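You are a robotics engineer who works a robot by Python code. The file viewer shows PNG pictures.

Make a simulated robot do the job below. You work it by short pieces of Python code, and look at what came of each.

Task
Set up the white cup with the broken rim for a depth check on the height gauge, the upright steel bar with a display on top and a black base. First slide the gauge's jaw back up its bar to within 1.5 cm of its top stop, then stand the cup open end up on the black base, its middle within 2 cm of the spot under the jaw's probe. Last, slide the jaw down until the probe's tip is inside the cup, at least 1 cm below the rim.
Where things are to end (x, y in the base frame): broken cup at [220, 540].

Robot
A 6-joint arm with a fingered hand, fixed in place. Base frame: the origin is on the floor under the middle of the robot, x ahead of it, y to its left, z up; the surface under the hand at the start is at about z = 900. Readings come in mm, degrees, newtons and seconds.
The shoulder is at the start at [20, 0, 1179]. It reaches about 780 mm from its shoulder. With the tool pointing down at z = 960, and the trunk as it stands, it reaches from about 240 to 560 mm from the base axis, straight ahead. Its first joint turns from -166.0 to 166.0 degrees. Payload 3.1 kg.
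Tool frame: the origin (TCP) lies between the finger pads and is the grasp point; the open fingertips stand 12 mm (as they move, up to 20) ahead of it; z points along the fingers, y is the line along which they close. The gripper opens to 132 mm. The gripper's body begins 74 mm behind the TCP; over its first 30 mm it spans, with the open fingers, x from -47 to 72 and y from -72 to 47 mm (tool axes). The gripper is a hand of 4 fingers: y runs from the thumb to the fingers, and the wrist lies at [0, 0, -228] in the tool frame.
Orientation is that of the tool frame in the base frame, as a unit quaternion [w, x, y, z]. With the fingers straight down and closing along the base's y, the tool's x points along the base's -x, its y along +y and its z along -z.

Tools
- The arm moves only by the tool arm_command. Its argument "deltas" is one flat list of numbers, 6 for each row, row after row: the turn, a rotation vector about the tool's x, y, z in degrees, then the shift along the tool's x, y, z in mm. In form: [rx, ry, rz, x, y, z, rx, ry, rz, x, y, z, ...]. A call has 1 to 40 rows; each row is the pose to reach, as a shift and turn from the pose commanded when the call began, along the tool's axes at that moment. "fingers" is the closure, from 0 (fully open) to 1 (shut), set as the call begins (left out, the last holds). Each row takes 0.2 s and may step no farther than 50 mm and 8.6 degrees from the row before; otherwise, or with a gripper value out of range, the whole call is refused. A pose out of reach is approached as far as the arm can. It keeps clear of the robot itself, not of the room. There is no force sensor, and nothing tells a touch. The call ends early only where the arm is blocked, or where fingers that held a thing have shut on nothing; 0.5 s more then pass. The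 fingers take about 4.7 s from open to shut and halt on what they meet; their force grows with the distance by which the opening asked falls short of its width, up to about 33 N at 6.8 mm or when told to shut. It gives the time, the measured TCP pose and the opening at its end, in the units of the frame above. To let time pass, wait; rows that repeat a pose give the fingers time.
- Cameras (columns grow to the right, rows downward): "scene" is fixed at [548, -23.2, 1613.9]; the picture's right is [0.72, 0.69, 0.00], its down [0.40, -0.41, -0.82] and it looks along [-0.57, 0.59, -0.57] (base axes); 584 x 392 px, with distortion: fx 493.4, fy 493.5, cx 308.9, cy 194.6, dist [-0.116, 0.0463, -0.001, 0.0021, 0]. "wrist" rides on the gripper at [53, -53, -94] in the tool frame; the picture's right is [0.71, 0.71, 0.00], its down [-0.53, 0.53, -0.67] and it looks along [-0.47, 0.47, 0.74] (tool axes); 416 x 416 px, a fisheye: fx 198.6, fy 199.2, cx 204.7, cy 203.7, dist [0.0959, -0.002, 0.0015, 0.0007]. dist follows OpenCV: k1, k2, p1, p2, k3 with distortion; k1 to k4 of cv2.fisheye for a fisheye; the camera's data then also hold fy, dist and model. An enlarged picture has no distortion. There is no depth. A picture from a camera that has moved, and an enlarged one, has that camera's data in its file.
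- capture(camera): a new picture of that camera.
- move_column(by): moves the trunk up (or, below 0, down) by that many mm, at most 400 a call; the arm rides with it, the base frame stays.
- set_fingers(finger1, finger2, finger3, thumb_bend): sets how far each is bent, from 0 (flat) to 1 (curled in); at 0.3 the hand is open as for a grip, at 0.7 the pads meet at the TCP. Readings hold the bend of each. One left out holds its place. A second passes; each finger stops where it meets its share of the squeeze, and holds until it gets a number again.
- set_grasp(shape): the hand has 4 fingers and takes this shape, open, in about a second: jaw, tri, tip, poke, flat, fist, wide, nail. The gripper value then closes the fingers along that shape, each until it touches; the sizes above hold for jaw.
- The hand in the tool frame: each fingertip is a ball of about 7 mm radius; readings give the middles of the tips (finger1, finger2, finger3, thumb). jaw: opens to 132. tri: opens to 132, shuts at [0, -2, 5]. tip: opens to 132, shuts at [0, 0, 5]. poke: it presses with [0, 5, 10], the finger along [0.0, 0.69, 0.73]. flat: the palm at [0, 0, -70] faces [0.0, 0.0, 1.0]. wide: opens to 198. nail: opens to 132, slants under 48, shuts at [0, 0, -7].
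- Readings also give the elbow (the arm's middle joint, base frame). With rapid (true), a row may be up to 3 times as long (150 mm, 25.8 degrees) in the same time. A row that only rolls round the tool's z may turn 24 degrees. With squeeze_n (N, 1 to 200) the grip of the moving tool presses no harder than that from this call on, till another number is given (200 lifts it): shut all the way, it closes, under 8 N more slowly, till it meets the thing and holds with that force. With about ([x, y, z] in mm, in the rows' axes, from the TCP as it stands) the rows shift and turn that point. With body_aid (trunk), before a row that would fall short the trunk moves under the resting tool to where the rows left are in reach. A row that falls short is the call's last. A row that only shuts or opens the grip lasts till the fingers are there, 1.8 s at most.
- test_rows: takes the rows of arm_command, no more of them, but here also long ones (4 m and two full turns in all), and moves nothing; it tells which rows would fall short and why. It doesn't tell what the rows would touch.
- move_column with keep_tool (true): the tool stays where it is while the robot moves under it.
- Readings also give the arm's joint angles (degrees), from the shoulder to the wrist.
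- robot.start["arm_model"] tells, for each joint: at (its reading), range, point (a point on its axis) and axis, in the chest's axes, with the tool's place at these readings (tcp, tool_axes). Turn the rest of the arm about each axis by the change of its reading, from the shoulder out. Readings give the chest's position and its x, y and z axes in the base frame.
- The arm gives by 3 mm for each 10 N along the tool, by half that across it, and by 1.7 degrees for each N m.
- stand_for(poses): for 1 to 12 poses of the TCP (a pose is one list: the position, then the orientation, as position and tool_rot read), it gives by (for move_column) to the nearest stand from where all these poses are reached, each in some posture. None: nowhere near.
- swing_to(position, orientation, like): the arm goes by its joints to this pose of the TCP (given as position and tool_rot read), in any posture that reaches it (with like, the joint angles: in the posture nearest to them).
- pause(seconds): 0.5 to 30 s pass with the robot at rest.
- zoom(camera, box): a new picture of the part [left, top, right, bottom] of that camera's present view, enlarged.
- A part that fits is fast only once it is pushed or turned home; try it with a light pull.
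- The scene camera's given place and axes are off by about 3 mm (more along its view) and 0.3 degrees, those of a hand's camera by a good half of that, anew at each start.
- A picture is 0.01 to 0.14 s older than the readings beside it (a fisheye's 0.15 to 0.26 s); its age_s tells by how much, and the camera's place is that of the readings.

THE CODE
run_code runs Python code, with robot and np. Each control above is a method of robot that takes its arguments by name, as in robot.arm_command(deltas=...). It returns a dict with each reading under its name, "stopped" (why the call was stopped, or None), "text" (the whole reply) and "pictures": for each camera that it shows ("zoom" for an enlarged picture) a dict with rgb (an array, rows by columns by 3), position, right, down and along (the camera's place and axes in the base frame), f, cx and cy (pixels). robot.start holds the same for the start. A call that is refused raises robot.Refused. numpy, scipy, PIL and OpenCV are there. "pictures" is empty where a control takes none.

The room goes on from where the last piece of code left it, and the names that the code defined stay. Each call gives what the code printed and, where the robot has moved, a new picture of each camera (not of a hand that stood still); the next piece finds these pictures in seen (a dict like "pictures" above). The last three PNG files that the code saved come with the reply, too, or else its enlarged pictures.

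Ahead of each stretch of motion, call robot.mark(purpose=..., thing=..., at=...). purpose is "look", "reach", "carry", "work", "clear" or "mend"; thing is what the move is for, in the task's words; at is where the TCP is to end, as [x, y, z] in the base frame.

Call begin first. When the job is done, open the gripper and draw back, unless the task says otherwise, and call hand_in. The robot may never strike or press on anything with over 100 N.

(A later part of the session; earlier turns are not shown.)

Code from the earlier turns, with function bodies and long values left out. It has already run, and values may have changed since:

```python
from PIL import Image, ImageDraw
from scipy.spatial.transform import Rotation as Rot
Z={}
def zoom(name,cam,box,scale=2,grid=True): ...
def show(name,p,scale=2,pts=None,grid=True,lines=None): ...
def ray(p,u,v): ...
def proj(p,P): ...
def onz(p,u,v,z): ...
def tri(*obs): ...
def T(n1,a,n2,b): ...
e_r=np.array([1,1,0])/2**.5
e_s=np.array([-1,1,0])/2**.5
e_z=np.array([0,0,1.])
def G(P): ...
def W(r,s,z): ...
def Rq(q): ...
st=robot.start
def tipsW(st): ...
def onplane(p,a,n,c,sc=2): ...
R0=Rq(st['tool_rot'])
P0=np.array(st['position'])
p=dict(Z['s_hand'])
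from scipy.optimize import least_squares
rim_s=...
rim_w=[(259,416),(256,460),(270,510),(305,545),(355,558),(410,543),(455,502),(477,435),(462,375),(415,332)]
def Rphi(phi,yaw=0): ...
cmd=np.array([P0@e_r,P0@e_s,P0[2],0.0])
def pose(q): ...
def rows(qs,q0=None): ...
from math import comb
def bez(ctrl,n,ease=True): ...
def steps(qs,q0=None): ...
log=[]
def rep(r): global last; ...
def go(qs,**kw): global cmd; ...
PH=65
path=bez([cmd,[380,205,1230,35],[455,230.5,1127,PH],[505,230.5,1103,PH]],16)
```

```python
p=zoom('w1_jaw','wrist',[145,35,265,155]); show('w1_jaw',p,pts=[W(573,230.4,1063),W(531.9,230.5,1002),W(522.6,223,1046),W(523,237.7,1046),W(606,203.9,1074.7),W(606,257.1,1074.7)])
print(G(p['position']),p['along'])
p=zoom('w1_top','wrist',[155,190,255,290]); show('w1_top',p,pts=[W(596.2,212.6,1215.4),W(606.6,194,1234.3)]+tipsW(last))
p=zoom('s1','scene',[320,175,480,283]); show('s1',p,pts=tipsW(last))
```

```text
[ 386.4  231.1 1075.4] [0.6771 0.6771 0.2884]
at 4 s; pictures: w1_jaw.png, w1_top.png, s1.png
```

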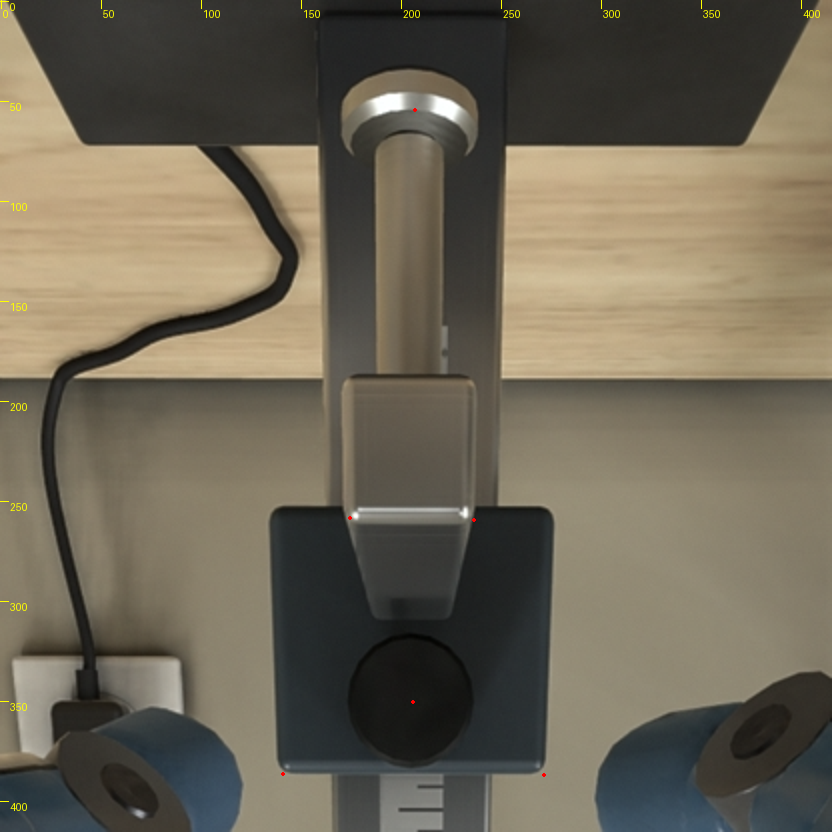

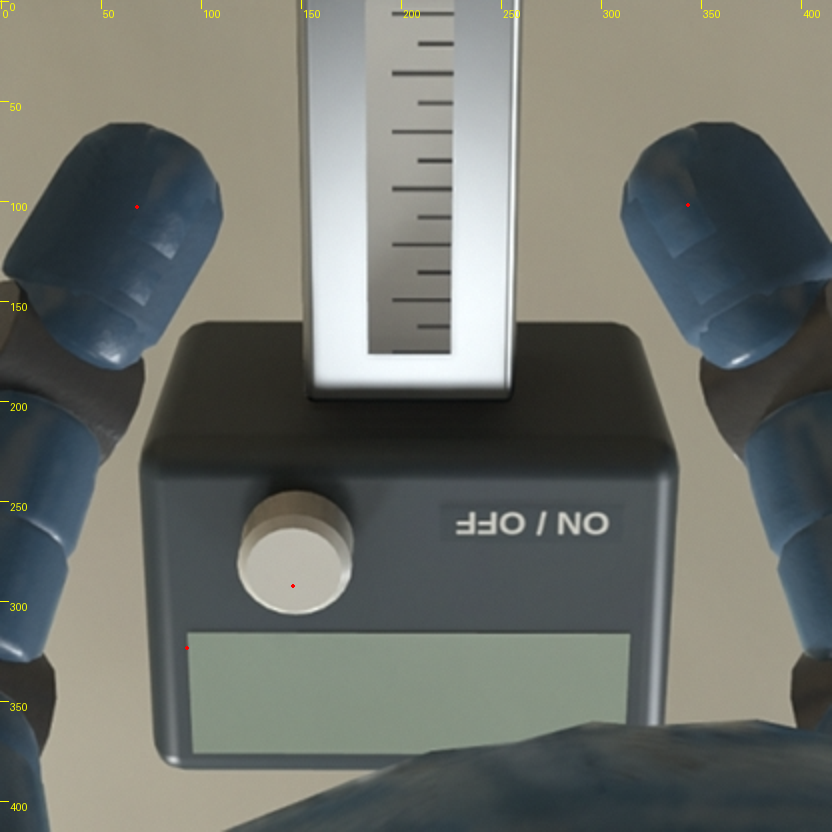

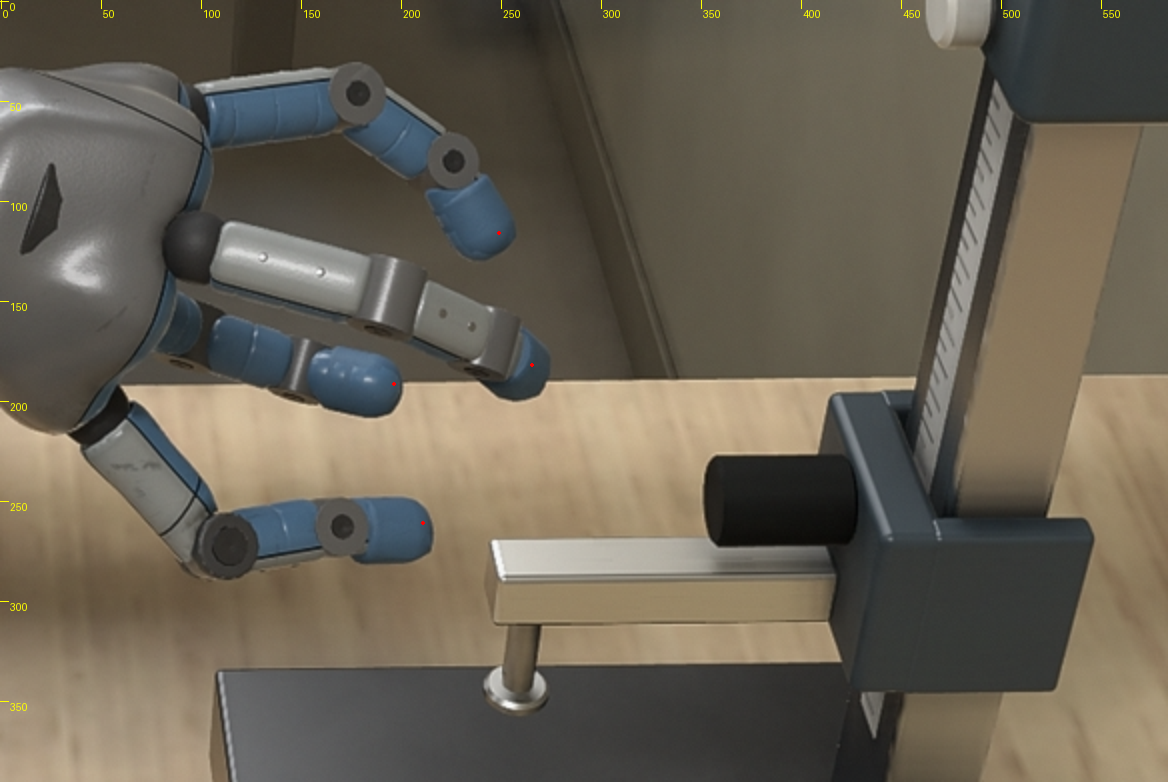

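```python
OBS={
 'base top front near':[('s_cup',(990,566)),('w_cup',(150,694))],
 'base bot front near':[('s_cup',(973,713)),('w_cup',(148,644))],
 'base top front far':[('s_base',(119,142)),('w_cup',(721,693))],
 'base top back near':[('s_base',(1041,579)),('w_jaw',(69,425)),('w1_jaw',(83,144))],
 'rim near':[('s_cup',(501,388)),('w_cup',(259,416))],
 'rim far':[('s_cup',(381,221)),('w_cup',(415,332))],
 'notch near':[('s_cup',(425,487)),('w_cup',(283,332))],
 'arm top front near':[('s_jaw',(124,394)),('w_jaw',(404,213)),('w1_jaw',(346,516))],
 'arm top front far':[('s_jaw',(112,334)),('w_jaw',(476,213)),('w1_jaw',(473,516))],
 'arm bot front near':[('s_jaw',(116,461)),('w_jaw',(396,172)),('w1_jaw',(344,377))],
 'slider top front near':[('s_jaw',(713,332)),('w_jaw',(291,606)),('w1_jaw',(280,770))],
 'slider top front far':[('s_jaw',(628,113)),('w_jaw',(537,606)),('w1_jaw',(544,770))],
 'slider bot front near':[('s_jaw',(659,562)),('w_jaw',(274,464)),('w1_jaw',(273,510))],
 'knob face':[('s_jaw',(450,274)),('w_jaw',(424,460)),('w1_jaw',(411,700))],
 'button face':[('s_top',(381,544)),('w_top',(338,415)),('w1_top',(295,570))],
 'screen low near':[('s_top',(500,505)),('w_top',(238,543)),('w1_top',(187,632))],
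 'screen low far':[('s_top',(376,270)),('w1_top',(630,634))],
 'screen top near':[('s_top',(529,372)),('w1_top',(193,753))],
}
KNOWN=[('s_tips',(198,574),tipsW(st)[3]),('s_tips',(992,568),tipsW(st)[2])]
tw=tipsW(last)
KNOWN+=[('s1',(370,384),tw[0]),('s1',(483,229),tw[1]),('s1',(518,368),tw[2]),('s1',(401,531),tw[3])]
def corr(p,x):
    p=dict(p);A=np.array([p['right'],p['down'],p['along']]).T
    p['position']=p['position']+A@x[:3]
    A=A@Rot.from_rotvec(np.radians(x[3:6])).as_matrix()
    p['right'],p['down'],p['along']=A.T
    return p
def BA():
    global XS,XW,PT
    names=list(OBS)
    X0=[tri(*[(Z[n],a[0]/2-.5,a[1]/2-.5) for n,a in OBS[k]])[0] for k in names]
    def res(x):
        out=list(x[:6]/[3,3,4,.3,.3,.3])+list(x[6:12]/[1.5,1.5,2,.17,.17,.17])
        C={}
        def e(n,a,P):
            if n not in C: C[n]=corr(Z[n],x[:6] if n[0]=='s' else x[6:12])
            p=C[n]; return (proj(p,P)-(np.array(a)/2-.5))/p['f']*((P-p['position'])@p['along'])
        for i,k in enumerate(names):
            for n,a in OBS[k]: out+=list(e(n,a,x[12+3*i:15+3*i])/0.6)
        for n,a,P in KNOWN: out+=list(e(n,a,P)/1.8)
        return np.array(out)
    s=least_squares(res,np.r_[np.zeros(12),np.ravel(X0)])
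    XS,XW=s.x[:6],s.x[6:12]; print(XS.round(2),XW.round(2),'rms',np.sqrt(np.mean(s.fun**2)).round(2))
    PT={k:s.x[12+3*i:15+3*i] for i,k in enumerate(names)}
    for k in names: print(k,G(PT[k]))
BA()
def C(n): return corr(Z[n],XS if n[0]=='s' else XW)
print('bar top',G(onplane(C('w1_top'),(410,401),e_r,623)),'scale top',G(onplane(C('w1_top'),(410,353),e_r,623)))
print('foot bottom front',G(onplane(C('w1_jaw'),(410,69),e_r,526)))
```

```text
[1.29 0.62 1.12 0.07 0.22 0.01] [-0.05  0.17  1.49  0.   -0.18 -0.02] rms 0.3
base top front near [470.8 155.8 941.1]
base bot front near [470.3 155.3 909. ]
base top front far [470.8 302.7 940.9]
base top back near [667.8 155.2 941.1]
rim near [400.4 180.4 953.2]
rim far [383.3 214.6 952.4]
notch near [389.8 186.9 924.4]
arm top front near [ 525.5  222.2 1046.1]
arm top front far [ 525.9  237.  1045.7]
arm bot front near [ 525.4  222.2 1031.7]
slider top front near [ 608.8  202.7 1074.5]
slider top front far [ 608.8  256.3 1074.1]
slider bot front near [ 608.2  202.6 1027.1]
knob face [ 576.2  229.6 1063.3]
button face [ 599.6  212.  1214.5]
screen low near [ 610.   193.2 1233.4]
screen low far [ 610.   266.6 1233.3]
screen top near [ 610.   193.  1257.3]
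bar top [ 623.   229.8 1197.3] scale top [ 623.   229.7 1188.5]
foot bottom front [ 526.   229.6 1002.7]
at 4 s; pictures: none, as the robot has not moved
```

```python
KN=np.array([583.5,229.6,1065.7,PH])
path=bez([cmd,KN],7); print(steps(path))
robot.mark(purpose='reach',thing="the gauge's jaw",at=[float(x) for x in W(*KN[:3]).round(0)])
r=go(path,fingers=0.64)
p=zoom('s2','scene',[360,205,480,286])
p=zoom('w2','wrist',[135,110,275,250])
```

```text
(np.float64(16.4), np.float64(0.0))
t 6.1 stopped None pos [ 581.8  230.  1067.1] err [-1.7  0.4  1.4] roterr [-0.2  0.2  0. ]
 gap 47.0 bend [0.56, 0.56, 0.56, 0.56] tips [[30.6, 0.2, 5.1], [-0.1, 29.6, 5.9], [-29.8, -0.2, 5.4], [0.0, -30.3, 4.7]]
 tipsG [[577.3, 251.7, 1045.4], [596.1, 250.9, 1083.5], [595.6, 208.8, 1083.8], [577.0, 208.5, 1045.8]]
 joints [-79.1, 47.4, 0.0, 89.7, -117.1, 34.9, 92.8] elbow [61.5, 220.5, 1339.5] chest [0.5, 1.5, 1177.2]
at 6 s; pictures: scene, wrist, s2.png, w2.png
```

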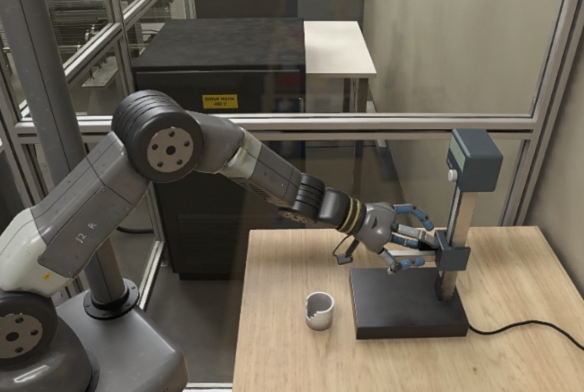

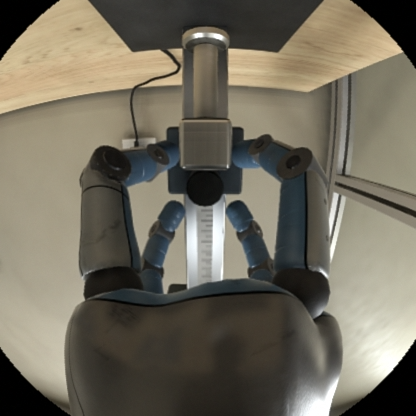

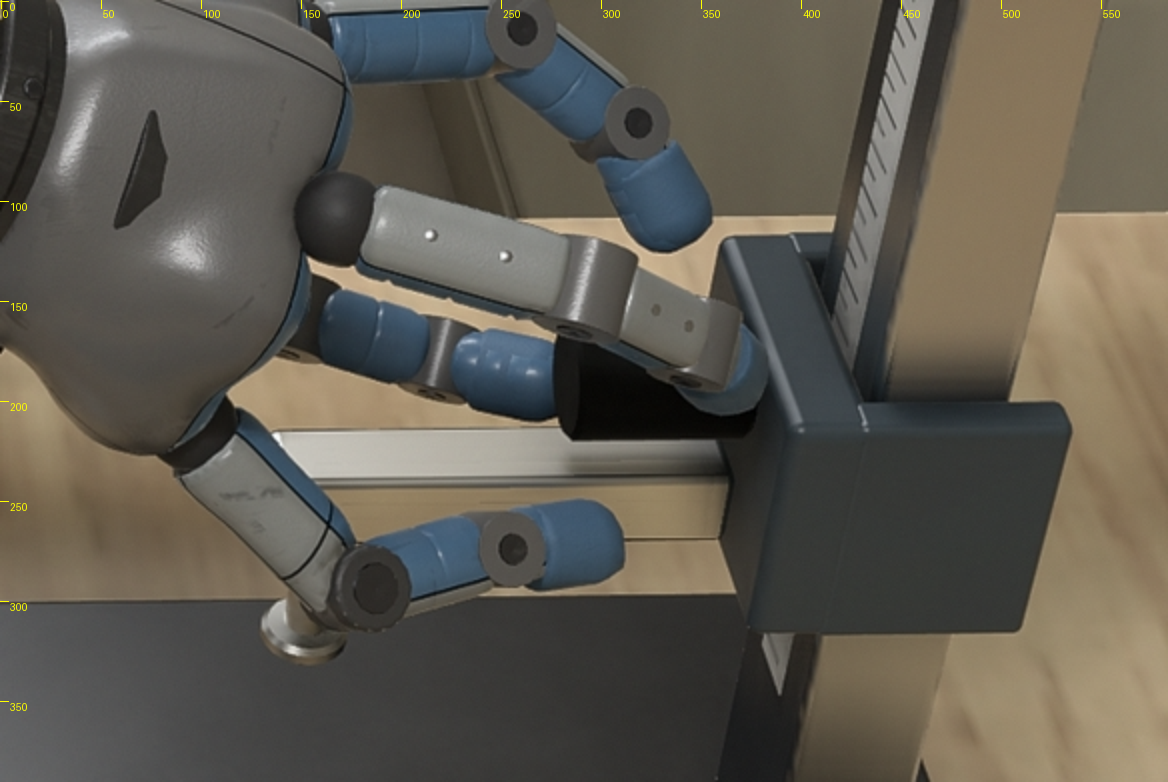

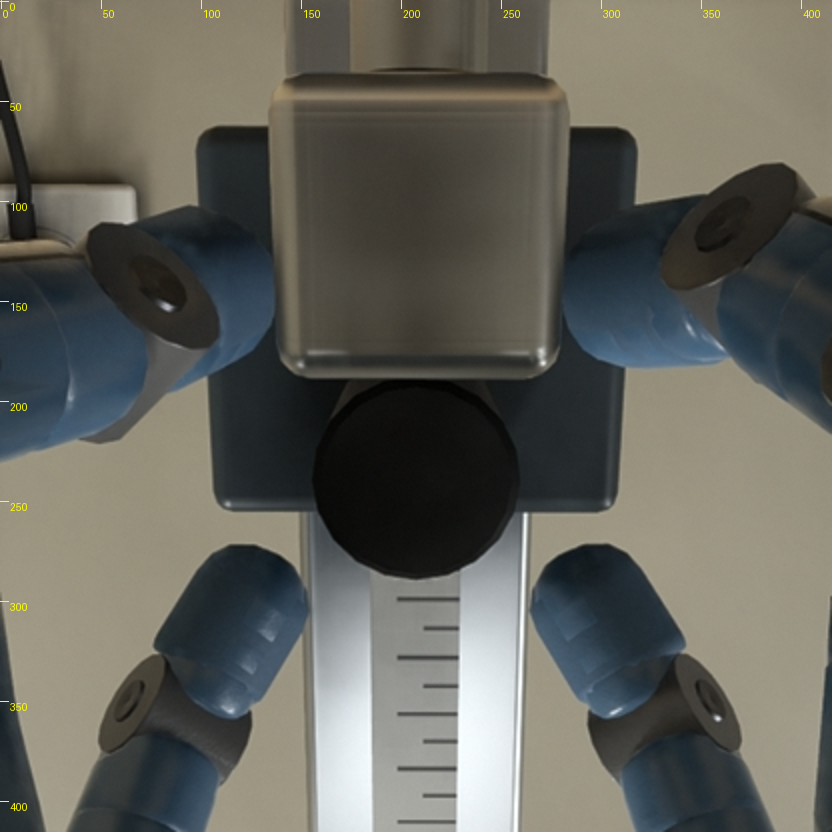

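```python
OBS['knob face'].append(('w2',(416,479)))
OBS['slider top front near'].append(('w2',(219,506)))
OBS['slider top front far'].append(('w2',(613,506)))
OBS['slider bot front near'].append(('w2',(202,132)))
OBS['arm top front near'].append(('w2',(285,368)))
OBS['arm top front far'].append(('w2',(554,368)))
OBS['arm bot front near'].append(('w2',(275,84)))
BA()
print(G(Z['w2']['position']))
for n,a,b in [('w2',(313,477),(520,477)),('w1_jaw',(348,700),(473,700))]:
    print(n,[round(float(np.linalg.norm(onplane(C(n),a,e_r,r_)-onplane(C(n),b,e_r,r_))),2) for r_ in (574,576,578,580)])
show('s2',C('s2'),pts=tipsW(last))
```

```text
[ 0.9  -0.41 -0.41 -0.02  0.22 -0.  ] [ 0.26  0.64  0.86  0.06 -0.28 -0.1 ] rms 0.4
base top front near [470.6 155.  941. ]
base bot front near [470.1 154.4 908.8]
base top front far [470.6 302.1 940.6]
base top back near [667.9 154.5 940.7]
rim near [400.1 179.7 953. ]
rim far [382.9 213.9 952.1]
notch near [389.5 186.1 924.2]
arm top front near [ 525.4  221.8 1045.9]
arm top front far [ 525.8  236.6 1045.7]
arm bot front near [ 525.3  221.7 1031.5]
slider top front near [ 608.9  202.2 1074.3]
slider top front far [ 608.9  255.9 1073.9]
slider bot front near [ 608.3  202.1 1026.8]
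knob face [ 576.2  229.1 1063.2]
button face [ 599.5  211.9 1214.7]
screen low near [ 609.8  193.1 1233.7]
screen low far [ 609.9  266.6 1233.5]
screen top near [ 609.8  192.9 1257.7]
[ 465.1  228.6 1038.2]
w2 [21.11, 21.5, 21.89, 22.28]
w1_jaw [21.27, 21.5, 21.73, 21.96]
at 6 s; pictures: s2.png
```

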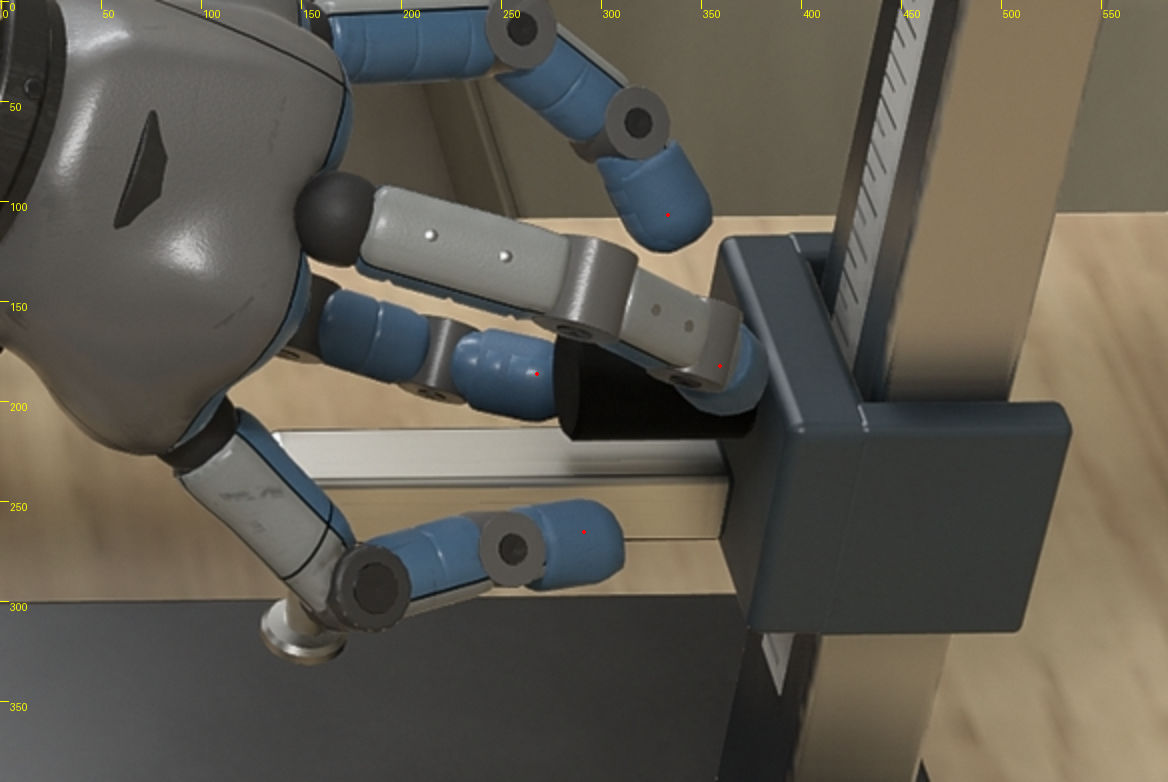

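```python
KN=np.array([585.5,229.3,1065.7,PH])
robot.mark(purpose='reach',thing="the gauge's jaw",at=[float(x) for x in W(*KN[:3]).round(0)])
r=go([KN]*6,fingers=1.0,squeeze_n=22)
p=zoom('s3','scene',[360,205,480,286])
p=zoom('w3','wrist',[135,110,275,250])
```

```text
t 7.8 stopped None pos [ 584.6  230.  1066. ] err [-0.9  0.7  0.3] roterr [-0.2  0.2  0. ]
 gap 18.0 bend [0.64, 0.66, 0.66, 0.64] tips [[15.3, 0.1, 5.0], [-0.6, 13.2, 5.4], [-13.4, 0.2, 4.9], [0.3, -16.0, 5.1]]
 tipsG [[584.6, 240.8, 1054.1], [593.7, 238.9, 1072.5], [593.2, 220.6, 1072.7], [584.4, 218.8, 1053.4]]
 joints [-79.0, 47.6, 0.0, 89.3, -117.1, 34.8, 92.7] elbow [65.1, 221.5, 1340.8] chest [0.7, 1.8, 1177.2]
at 8 s; pictures: scene, wrist, s3.png, w3.png
```

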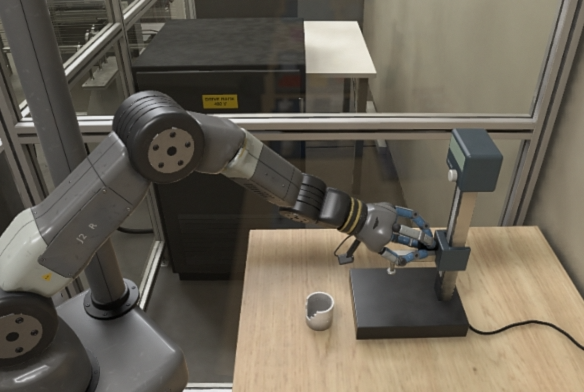

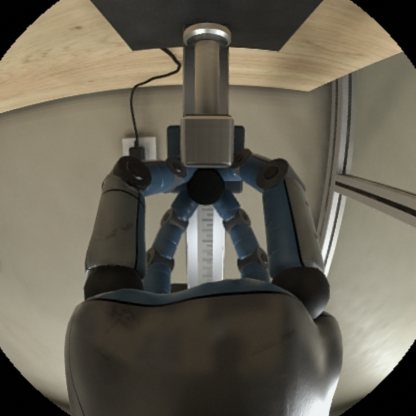

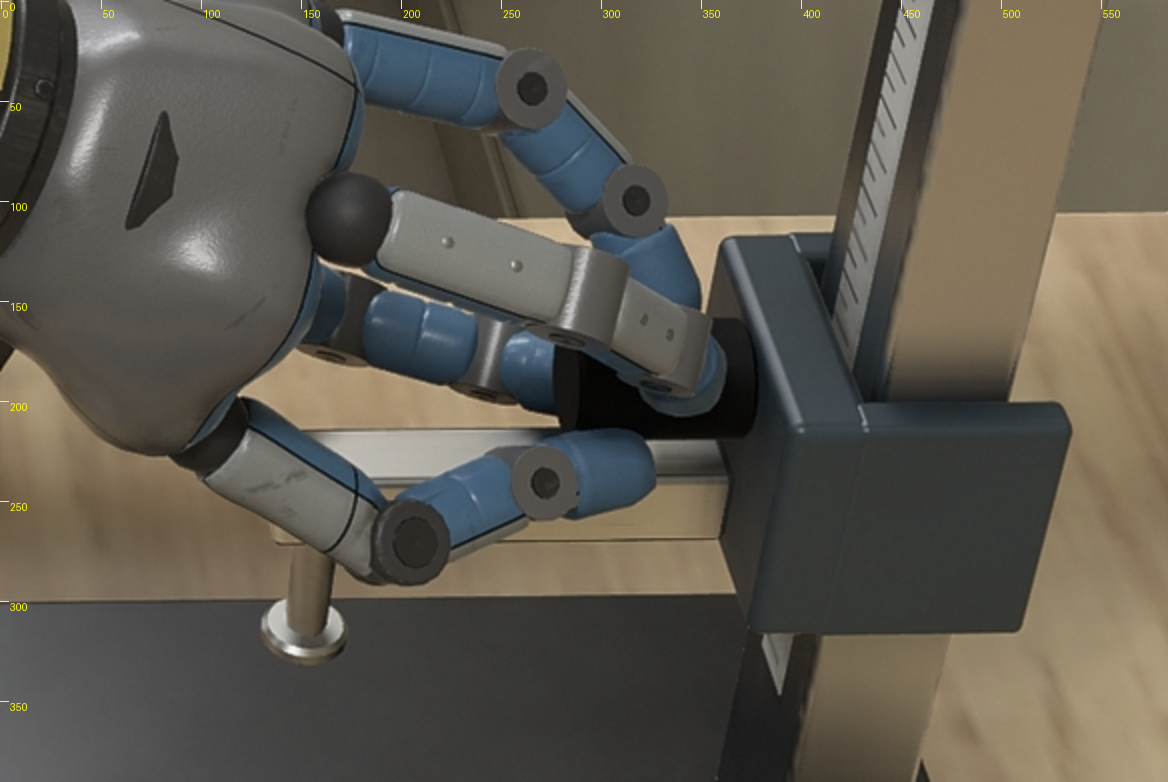

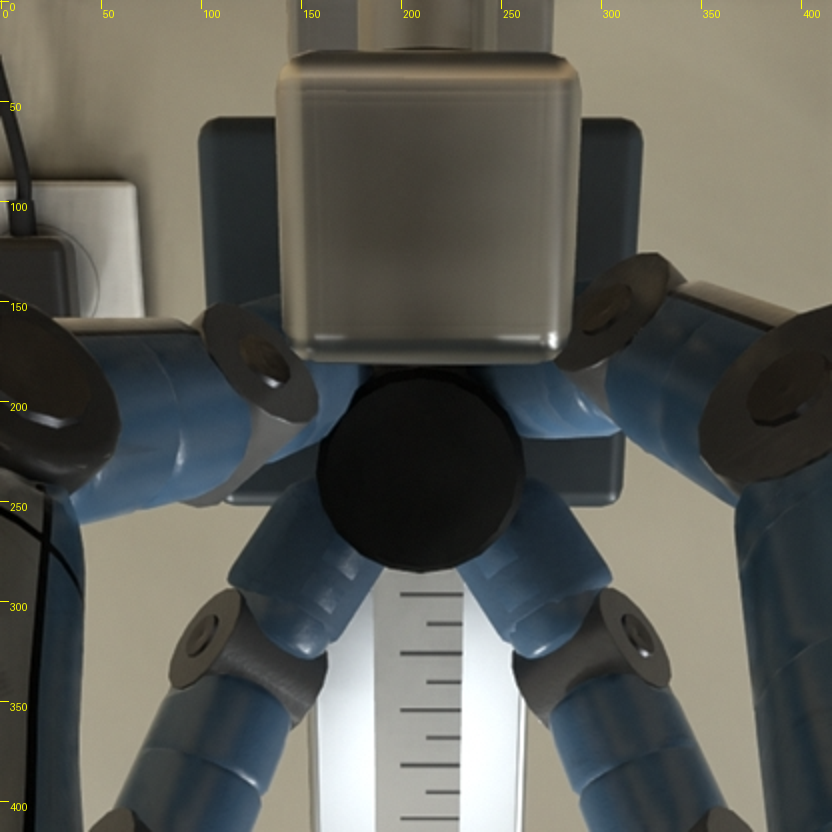

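```python
zoom('s_ref','scene',[330,150,520,345])
robot.mark(purpose='work',thing="the gauge's jaw",at=[float(x) for x in W(KN[0],KN[1],KN[2]+116).round(0)])
path=bez([cmd,KN+[0,0,75,0]],12); print(steps(path))
r=go(path)
p=zoom('s4b','scene',[330,150,520,345])
p=zoom('s4','scene',[380,165,500,246])
p=zoom('w4','wrist',[135,130,275,290])
```

```text
(np.float64(8.2), np.float64(0.0))
t 10.6 stopped stopped in row 12: the held thing left the tool; the commanded pose is now the measured one pos [ 583.   228.6 1143. ] err [-2.5 -0.7  2.3] roterr [-0.2  0.2  0. ]
 gap 0.0 bend [0.69, 0.68, 0.69, 0.7] tips [[7.9, 0.8, 5.6], [-0.1, 8.3, 6.3], [-8.3, 0.3, 5.5], [-0.6, -7.1, 6.0]]
 tipsG [[585.9, 234.7, 1136.1], [591.2, 234.4, 1145.7], [590.6, 223.0, 1146.2], [586.5, 223.1, 1136.3]]
 joints [-78.9, 38.3, 0.0, 88.0, -101.6, 31.1, 74.2] elbow [59.6, 191.4, 1372.9] chest [0.3, 1.2, 1177.3]
at 11 s; pictures: scene, wrist, s4b.png, s4.png, w4.png
```

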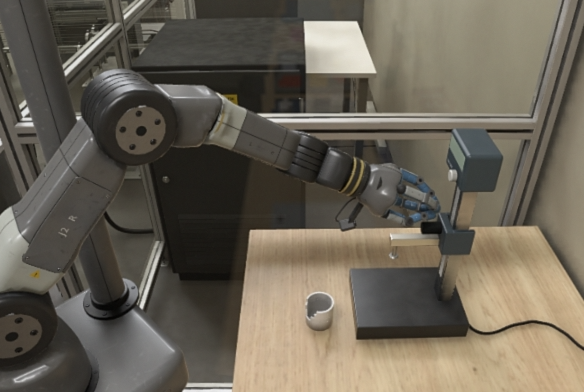

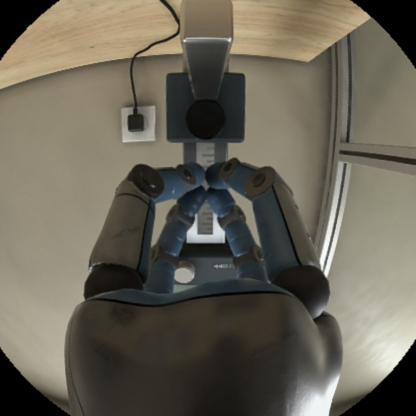

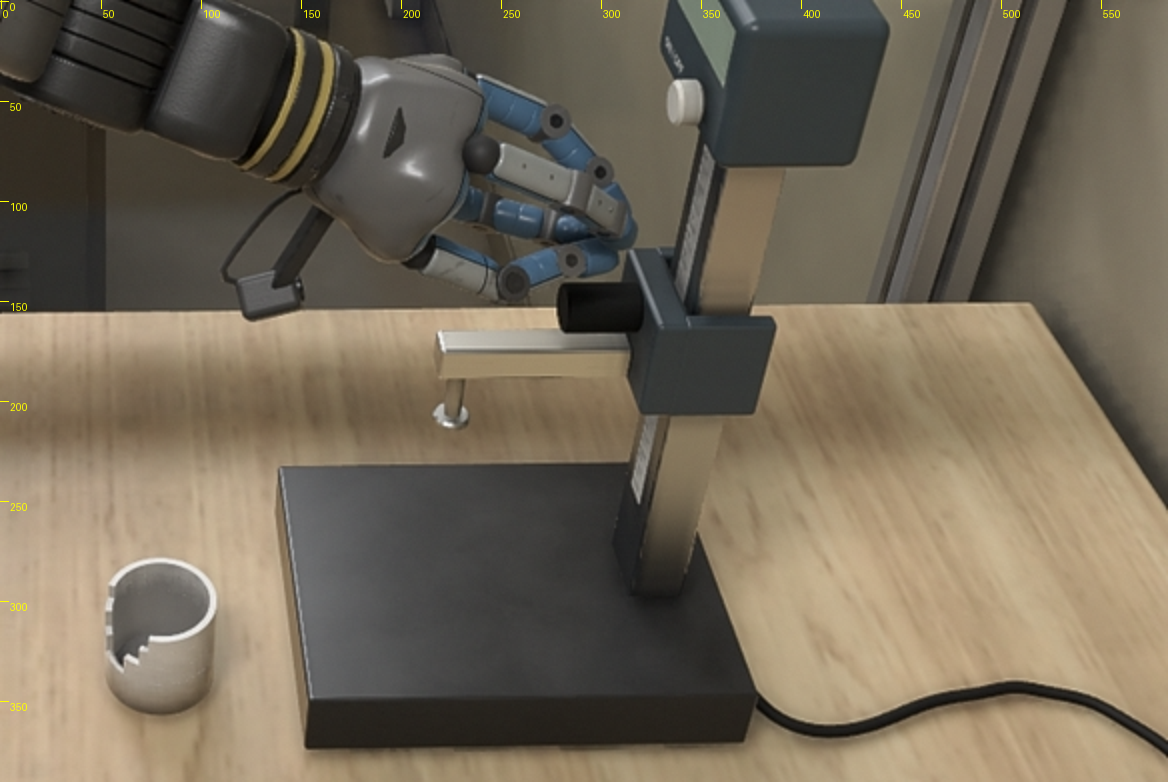

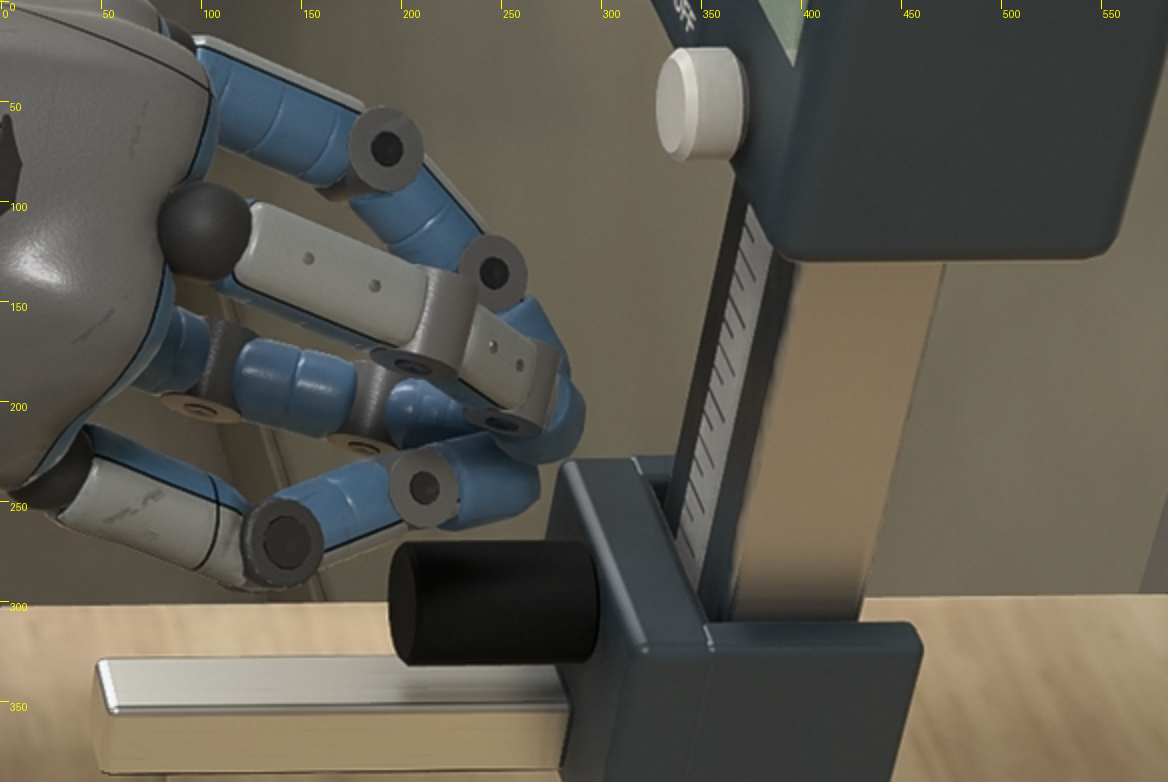

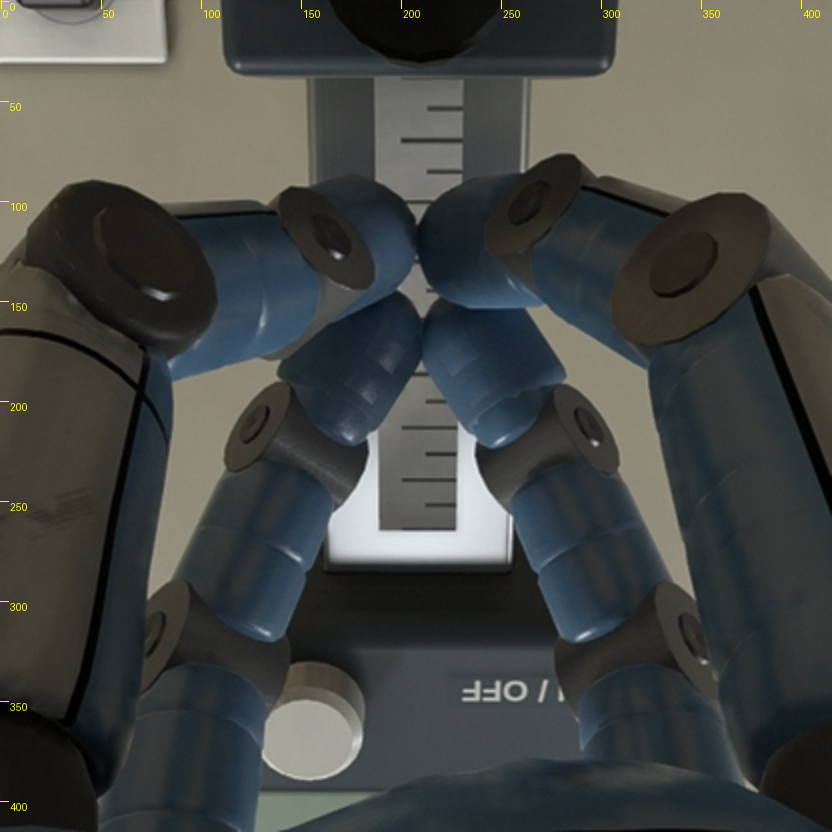

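```python
def jawz(n,a_top,s=202.2): return G(onplane(C(n),a_top,e_s,s))
print('before',jawz('s_jaw',(713,332)),jawz('s3',(797,429)),'now',jawz('s4',(645,650)))
print('arm before',jawz('s_jaw',(124,394),221.8),'now',jawz('s4',(111,712),221.8))
print('wrist',G(onplane(C('w4'),(420,76),e_r,609)),G(onplane(C('w2'),(420,512),e_r,609)))
a=Z['s_ref']['rgb'].astype(float);b=Z['s4b']['rgb'].astype(float)
Image.fromarray(np.clip(128+2*(a-b),0,255).astype(np.uint8)).resize((1168,782)).save('diff.png')
print(last['text'])
p=zoom('s4c','scene',[400,210,510,310])
p=zoom('w4b','wrist',[130,10,290,170])
```

```text
before [ 609.   202.2 1074.6] [ 608.8  202.2 1075. ] now [ 609.7  202.2 1111.6]
arm before [ 525.3  221.8 1045.8] now [ 525.4  221.8 1082.9]
wrist [ 609.   229.9 1113.2] [ 609.   229.1 1074.6]
t: 10.6
position: [250.6, 573.9, 1143.0]
tool_rot: [0.38, -0.001, 0.844, 0.378]
finger_gap: 0.0
shape: jaw
bend: [0.69, 0.68, 0.69, 0.7]
fingertips: [[7.9, 0.8, 5.6], [-0.1, 8.3, 6.3], [-8.3, 0.3, 5.5], [-0.6, -7.1, 6.0]]
joint angles: [-78.9, 38.3, 0.0, 88.0, -101.6, 31.1, 74.2]
elbow: [59.6, 191.4, 1372.9]
joints allow a turn about the tool's z of: [100.0, -240.0]
trunk travel left (down, up): [-303.0, 82.0]
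chest position: [0.3, 1.2, 1177.3]
chest axes: [[1.0, 0.0, -0.0003], [0.0, 1.0, -0.0019], [0.0003, 0.0019, 1.0]]
stopped in row 12: the held thing left the tool; the commanded pose is now the measured one
at 11 s; pictures: diff.png, s4c.png, w4b.png
```

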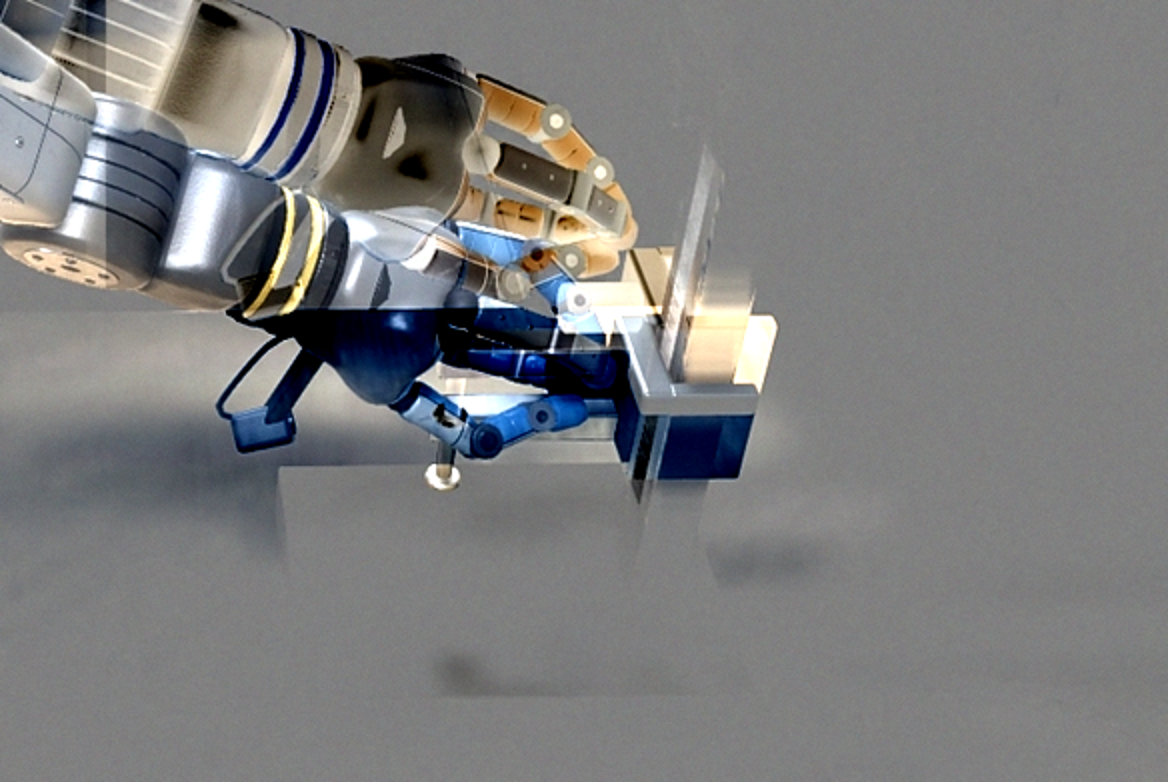

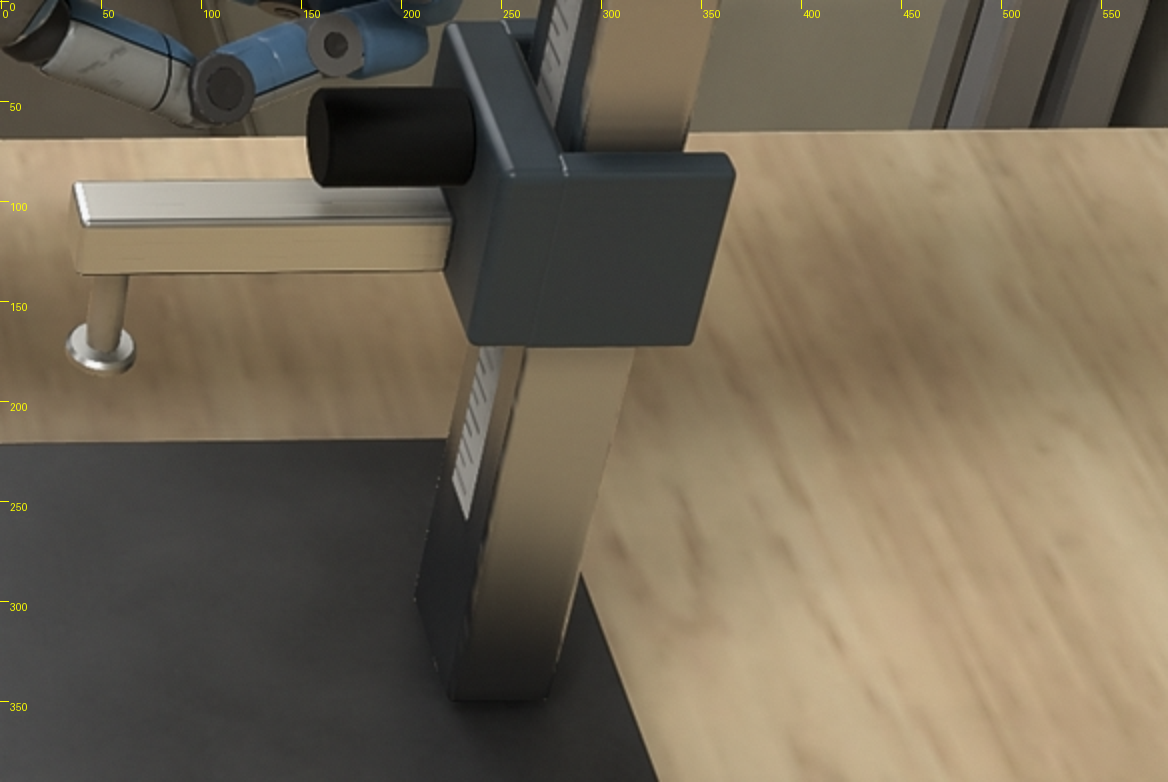

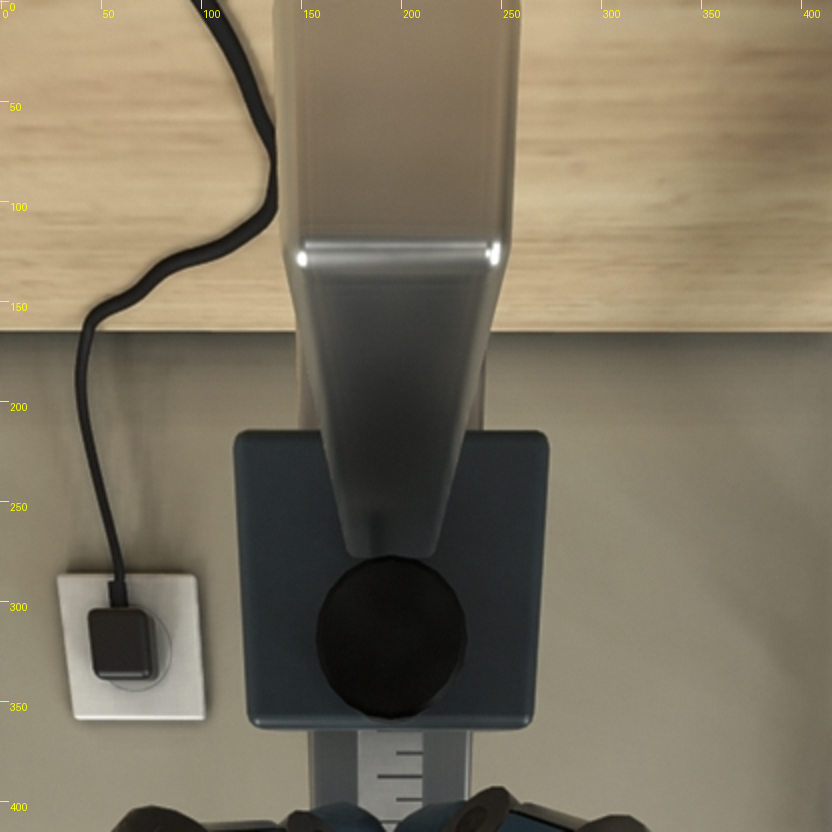

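```python
def resync(r):
    global cmd,R0
    P=np.array(r['position']); cmd=np.array([P@e_r,P@e_s,P[2],cmd[3]])
resync(last)
K2=np.array([585.3,229.3,1102.6,PH])
robot.mark(purpose='mend',thing="the gauge's jaw",at=[float(x) for x in W(*K2[:3]).round(0)])
path=bez([cmd,cmd*0.8+K2*0.2,K2],11); print(np.array(path)[:,2].round(1))
r=go(path,fingers=0.66)
p=zoom('w5','wrist',[135,110,275,250])
print(G(onplane(C('w5'),(420,472),e_r,576.2)))
```

```text
[1142.2 1140.7 1138.4 1135.3 1131.2 1126.3 1120.9 1115.3 1110.  1105.6
 1102.6]
t 13.8 stopped None pos [ 584.   230.6 1102.1] err [-1.3  1.3 -0.5] roterr [-0.2  0.3 -0.1]
 gap 45.4 bend [0.56, 0.56, 0.56, 0.56] tips [[28.8, 0.1, 5.1], [-0.5, 29.3, 5.1], [-29.6, -0.2, 5.0], [0.2, -28.9, 4.9]]
 tipsG [[580.0, 251.0, 1081.5], [597.7, 251.0, 1118.9], [597.4, 209.5, 1118.8], [579.6, 210.2, 1081.5]]
 joints [-78.8, 43.2, 0.0, 88.8, -110.3, 32.6, 84.5] elbow [59.1, 208.8, 1354.7] chest [0.5, 1.5, 1177.2]
[ 576.2  229.3 1095.9]
at 14 s; pictures: scene, wrist, w5.png
```

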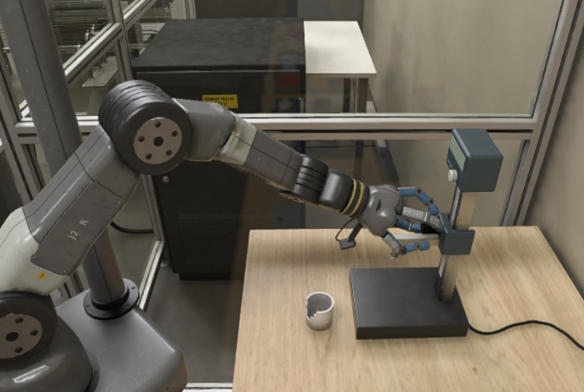

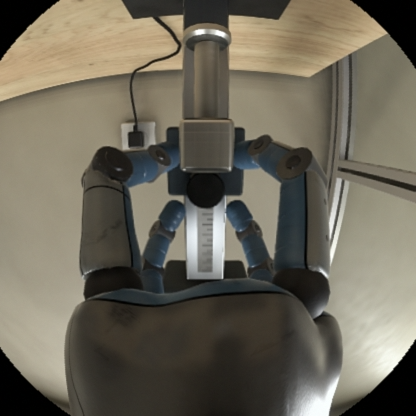

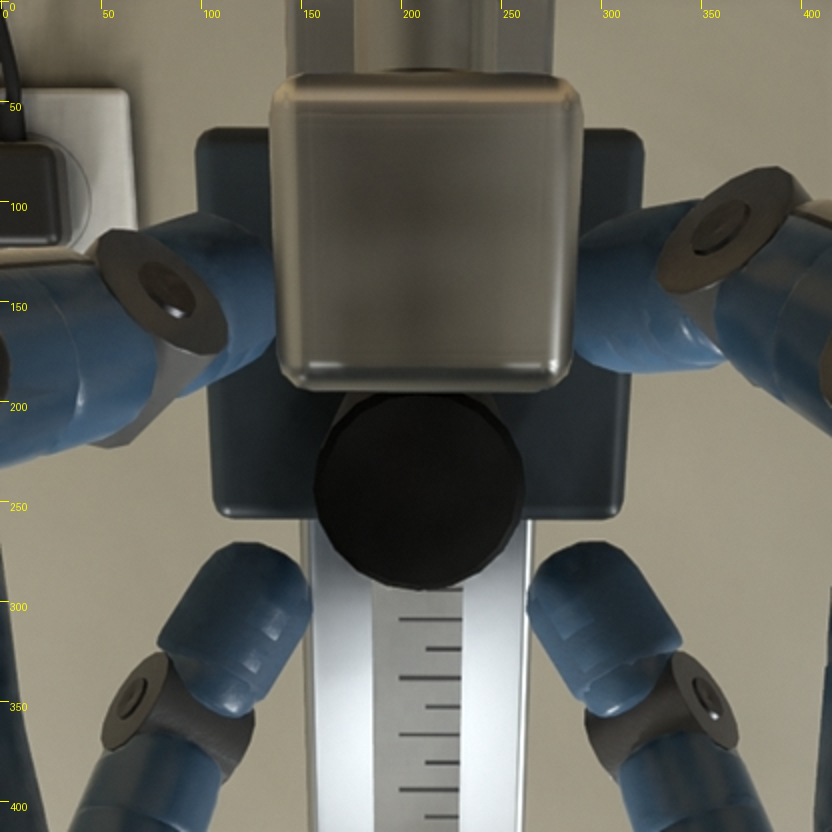

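```python
def jaw_bottom(name=None,zr=(970,1165)):
    # height of the lower edge of the slider's near face (dark above, steel below)
    p=robot.zoom(camera='scene',box=[415,185,505,305])['pictures']['zoom']
    if name: Z[name]=p; show(name,p)
    p=corr(p,XS); im=p['rgb'][...,0].astype(np.float32)
    from scipy.ndimage import map_coordinates
    zs=np.arange(*zr,0.1); prof=0
    for r_ in (634,637,640,643):
        uv=np.array([proj(p,W(r_,202.2,z)) for z in zs]); prof=prof+map_coordinates(im,[uv[:,1],uv[:,0]],order=1)/4
    idx=np.where((prof[:-1]>=95)&(prof[1:]<95))[0]
    return zs[idx].round(1)
print('before',jaw_bottom())
robot.mark(purpose='mend',thing="the gauge's jaw",at=[float(x) for x in W(*K2[:3]).round(0)])
r=go([K2],fingers=1.0,squeeze_n=33)
print('gripped',jaw_bottom('s6a'))
p=zoom('w6a','wrist',[135,110,275,250])
robot.mark(purpose='work',thing="the gauge's jaw",at=[float(x) for x in W(K2[0],K2[1],K2[2]+8).round(0)])
r=go(bez([cmd,K2+[0,0,8,0]],6,ease=False))
print('pulled',jaw_bottom('s6b'))
p=zoom('w6b','wrist',[135,110,275,250])
```

```text
before [1062.3]
t 15.7 stopped None pos [ 586.1  229.5 1102.4] err [ 0.8  0.2 -0.2] roterr [-0.3 -0.3 -0. ]
 gap 18.6 bend [0.66, 0.65, 0.65, 0.65] tips [[14.6, 0.4, 3.4], [0.5, 15.7, 4.0], [-15.2, 0.4, 4.4], [0.3, -13.4, 4.9]]
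 tipsG [[584.9, 240.1, 1091.8], [594.2, 241.0, 1110.4], [594.7, 219.1, 1110.6], [586.4, 220.2, 1091.6]]
 joints [-78.9, 43.4, 0.0, 88.8, -111.0, 33.0, 85.1] elbow [61.7, 206.7, 1356.1] chest [0.9, 1.6, 1177.2]
gripped [1062.3]
t 17.1 stopped None pos [ 586.5  229.7 1105.3] err [ 1.2  0.4 -5.3] roterr [-0.5 -0.  -0.2]
 gap 18.5 bend [0.66, 0.65, 0.66, 0.65] tips [[14.6, 0.4, 3.4], [0.2, 15.2, 3.6], [-15.2, 0.4, 4.4], [0.3, -13.4, 4.9]]
 tipsG [[585.3, 240.2, 1094.7], [594.2, 240.6, 1113.3], [595.1, 219.2, 1113.5], [586.8, 220.3, 1094.5]]
 joints [-78.9, 42.8, 0.0, 88.7, -109.9, 32.7, 83.8] elbow [61.8, 204.9, 1355.9] chest [0.7, 4.0, 1177.8]
pulled [1065.4]
at 17 s; pictures: scene, wrist, w6a.png, s6b.png, w6b.png
```

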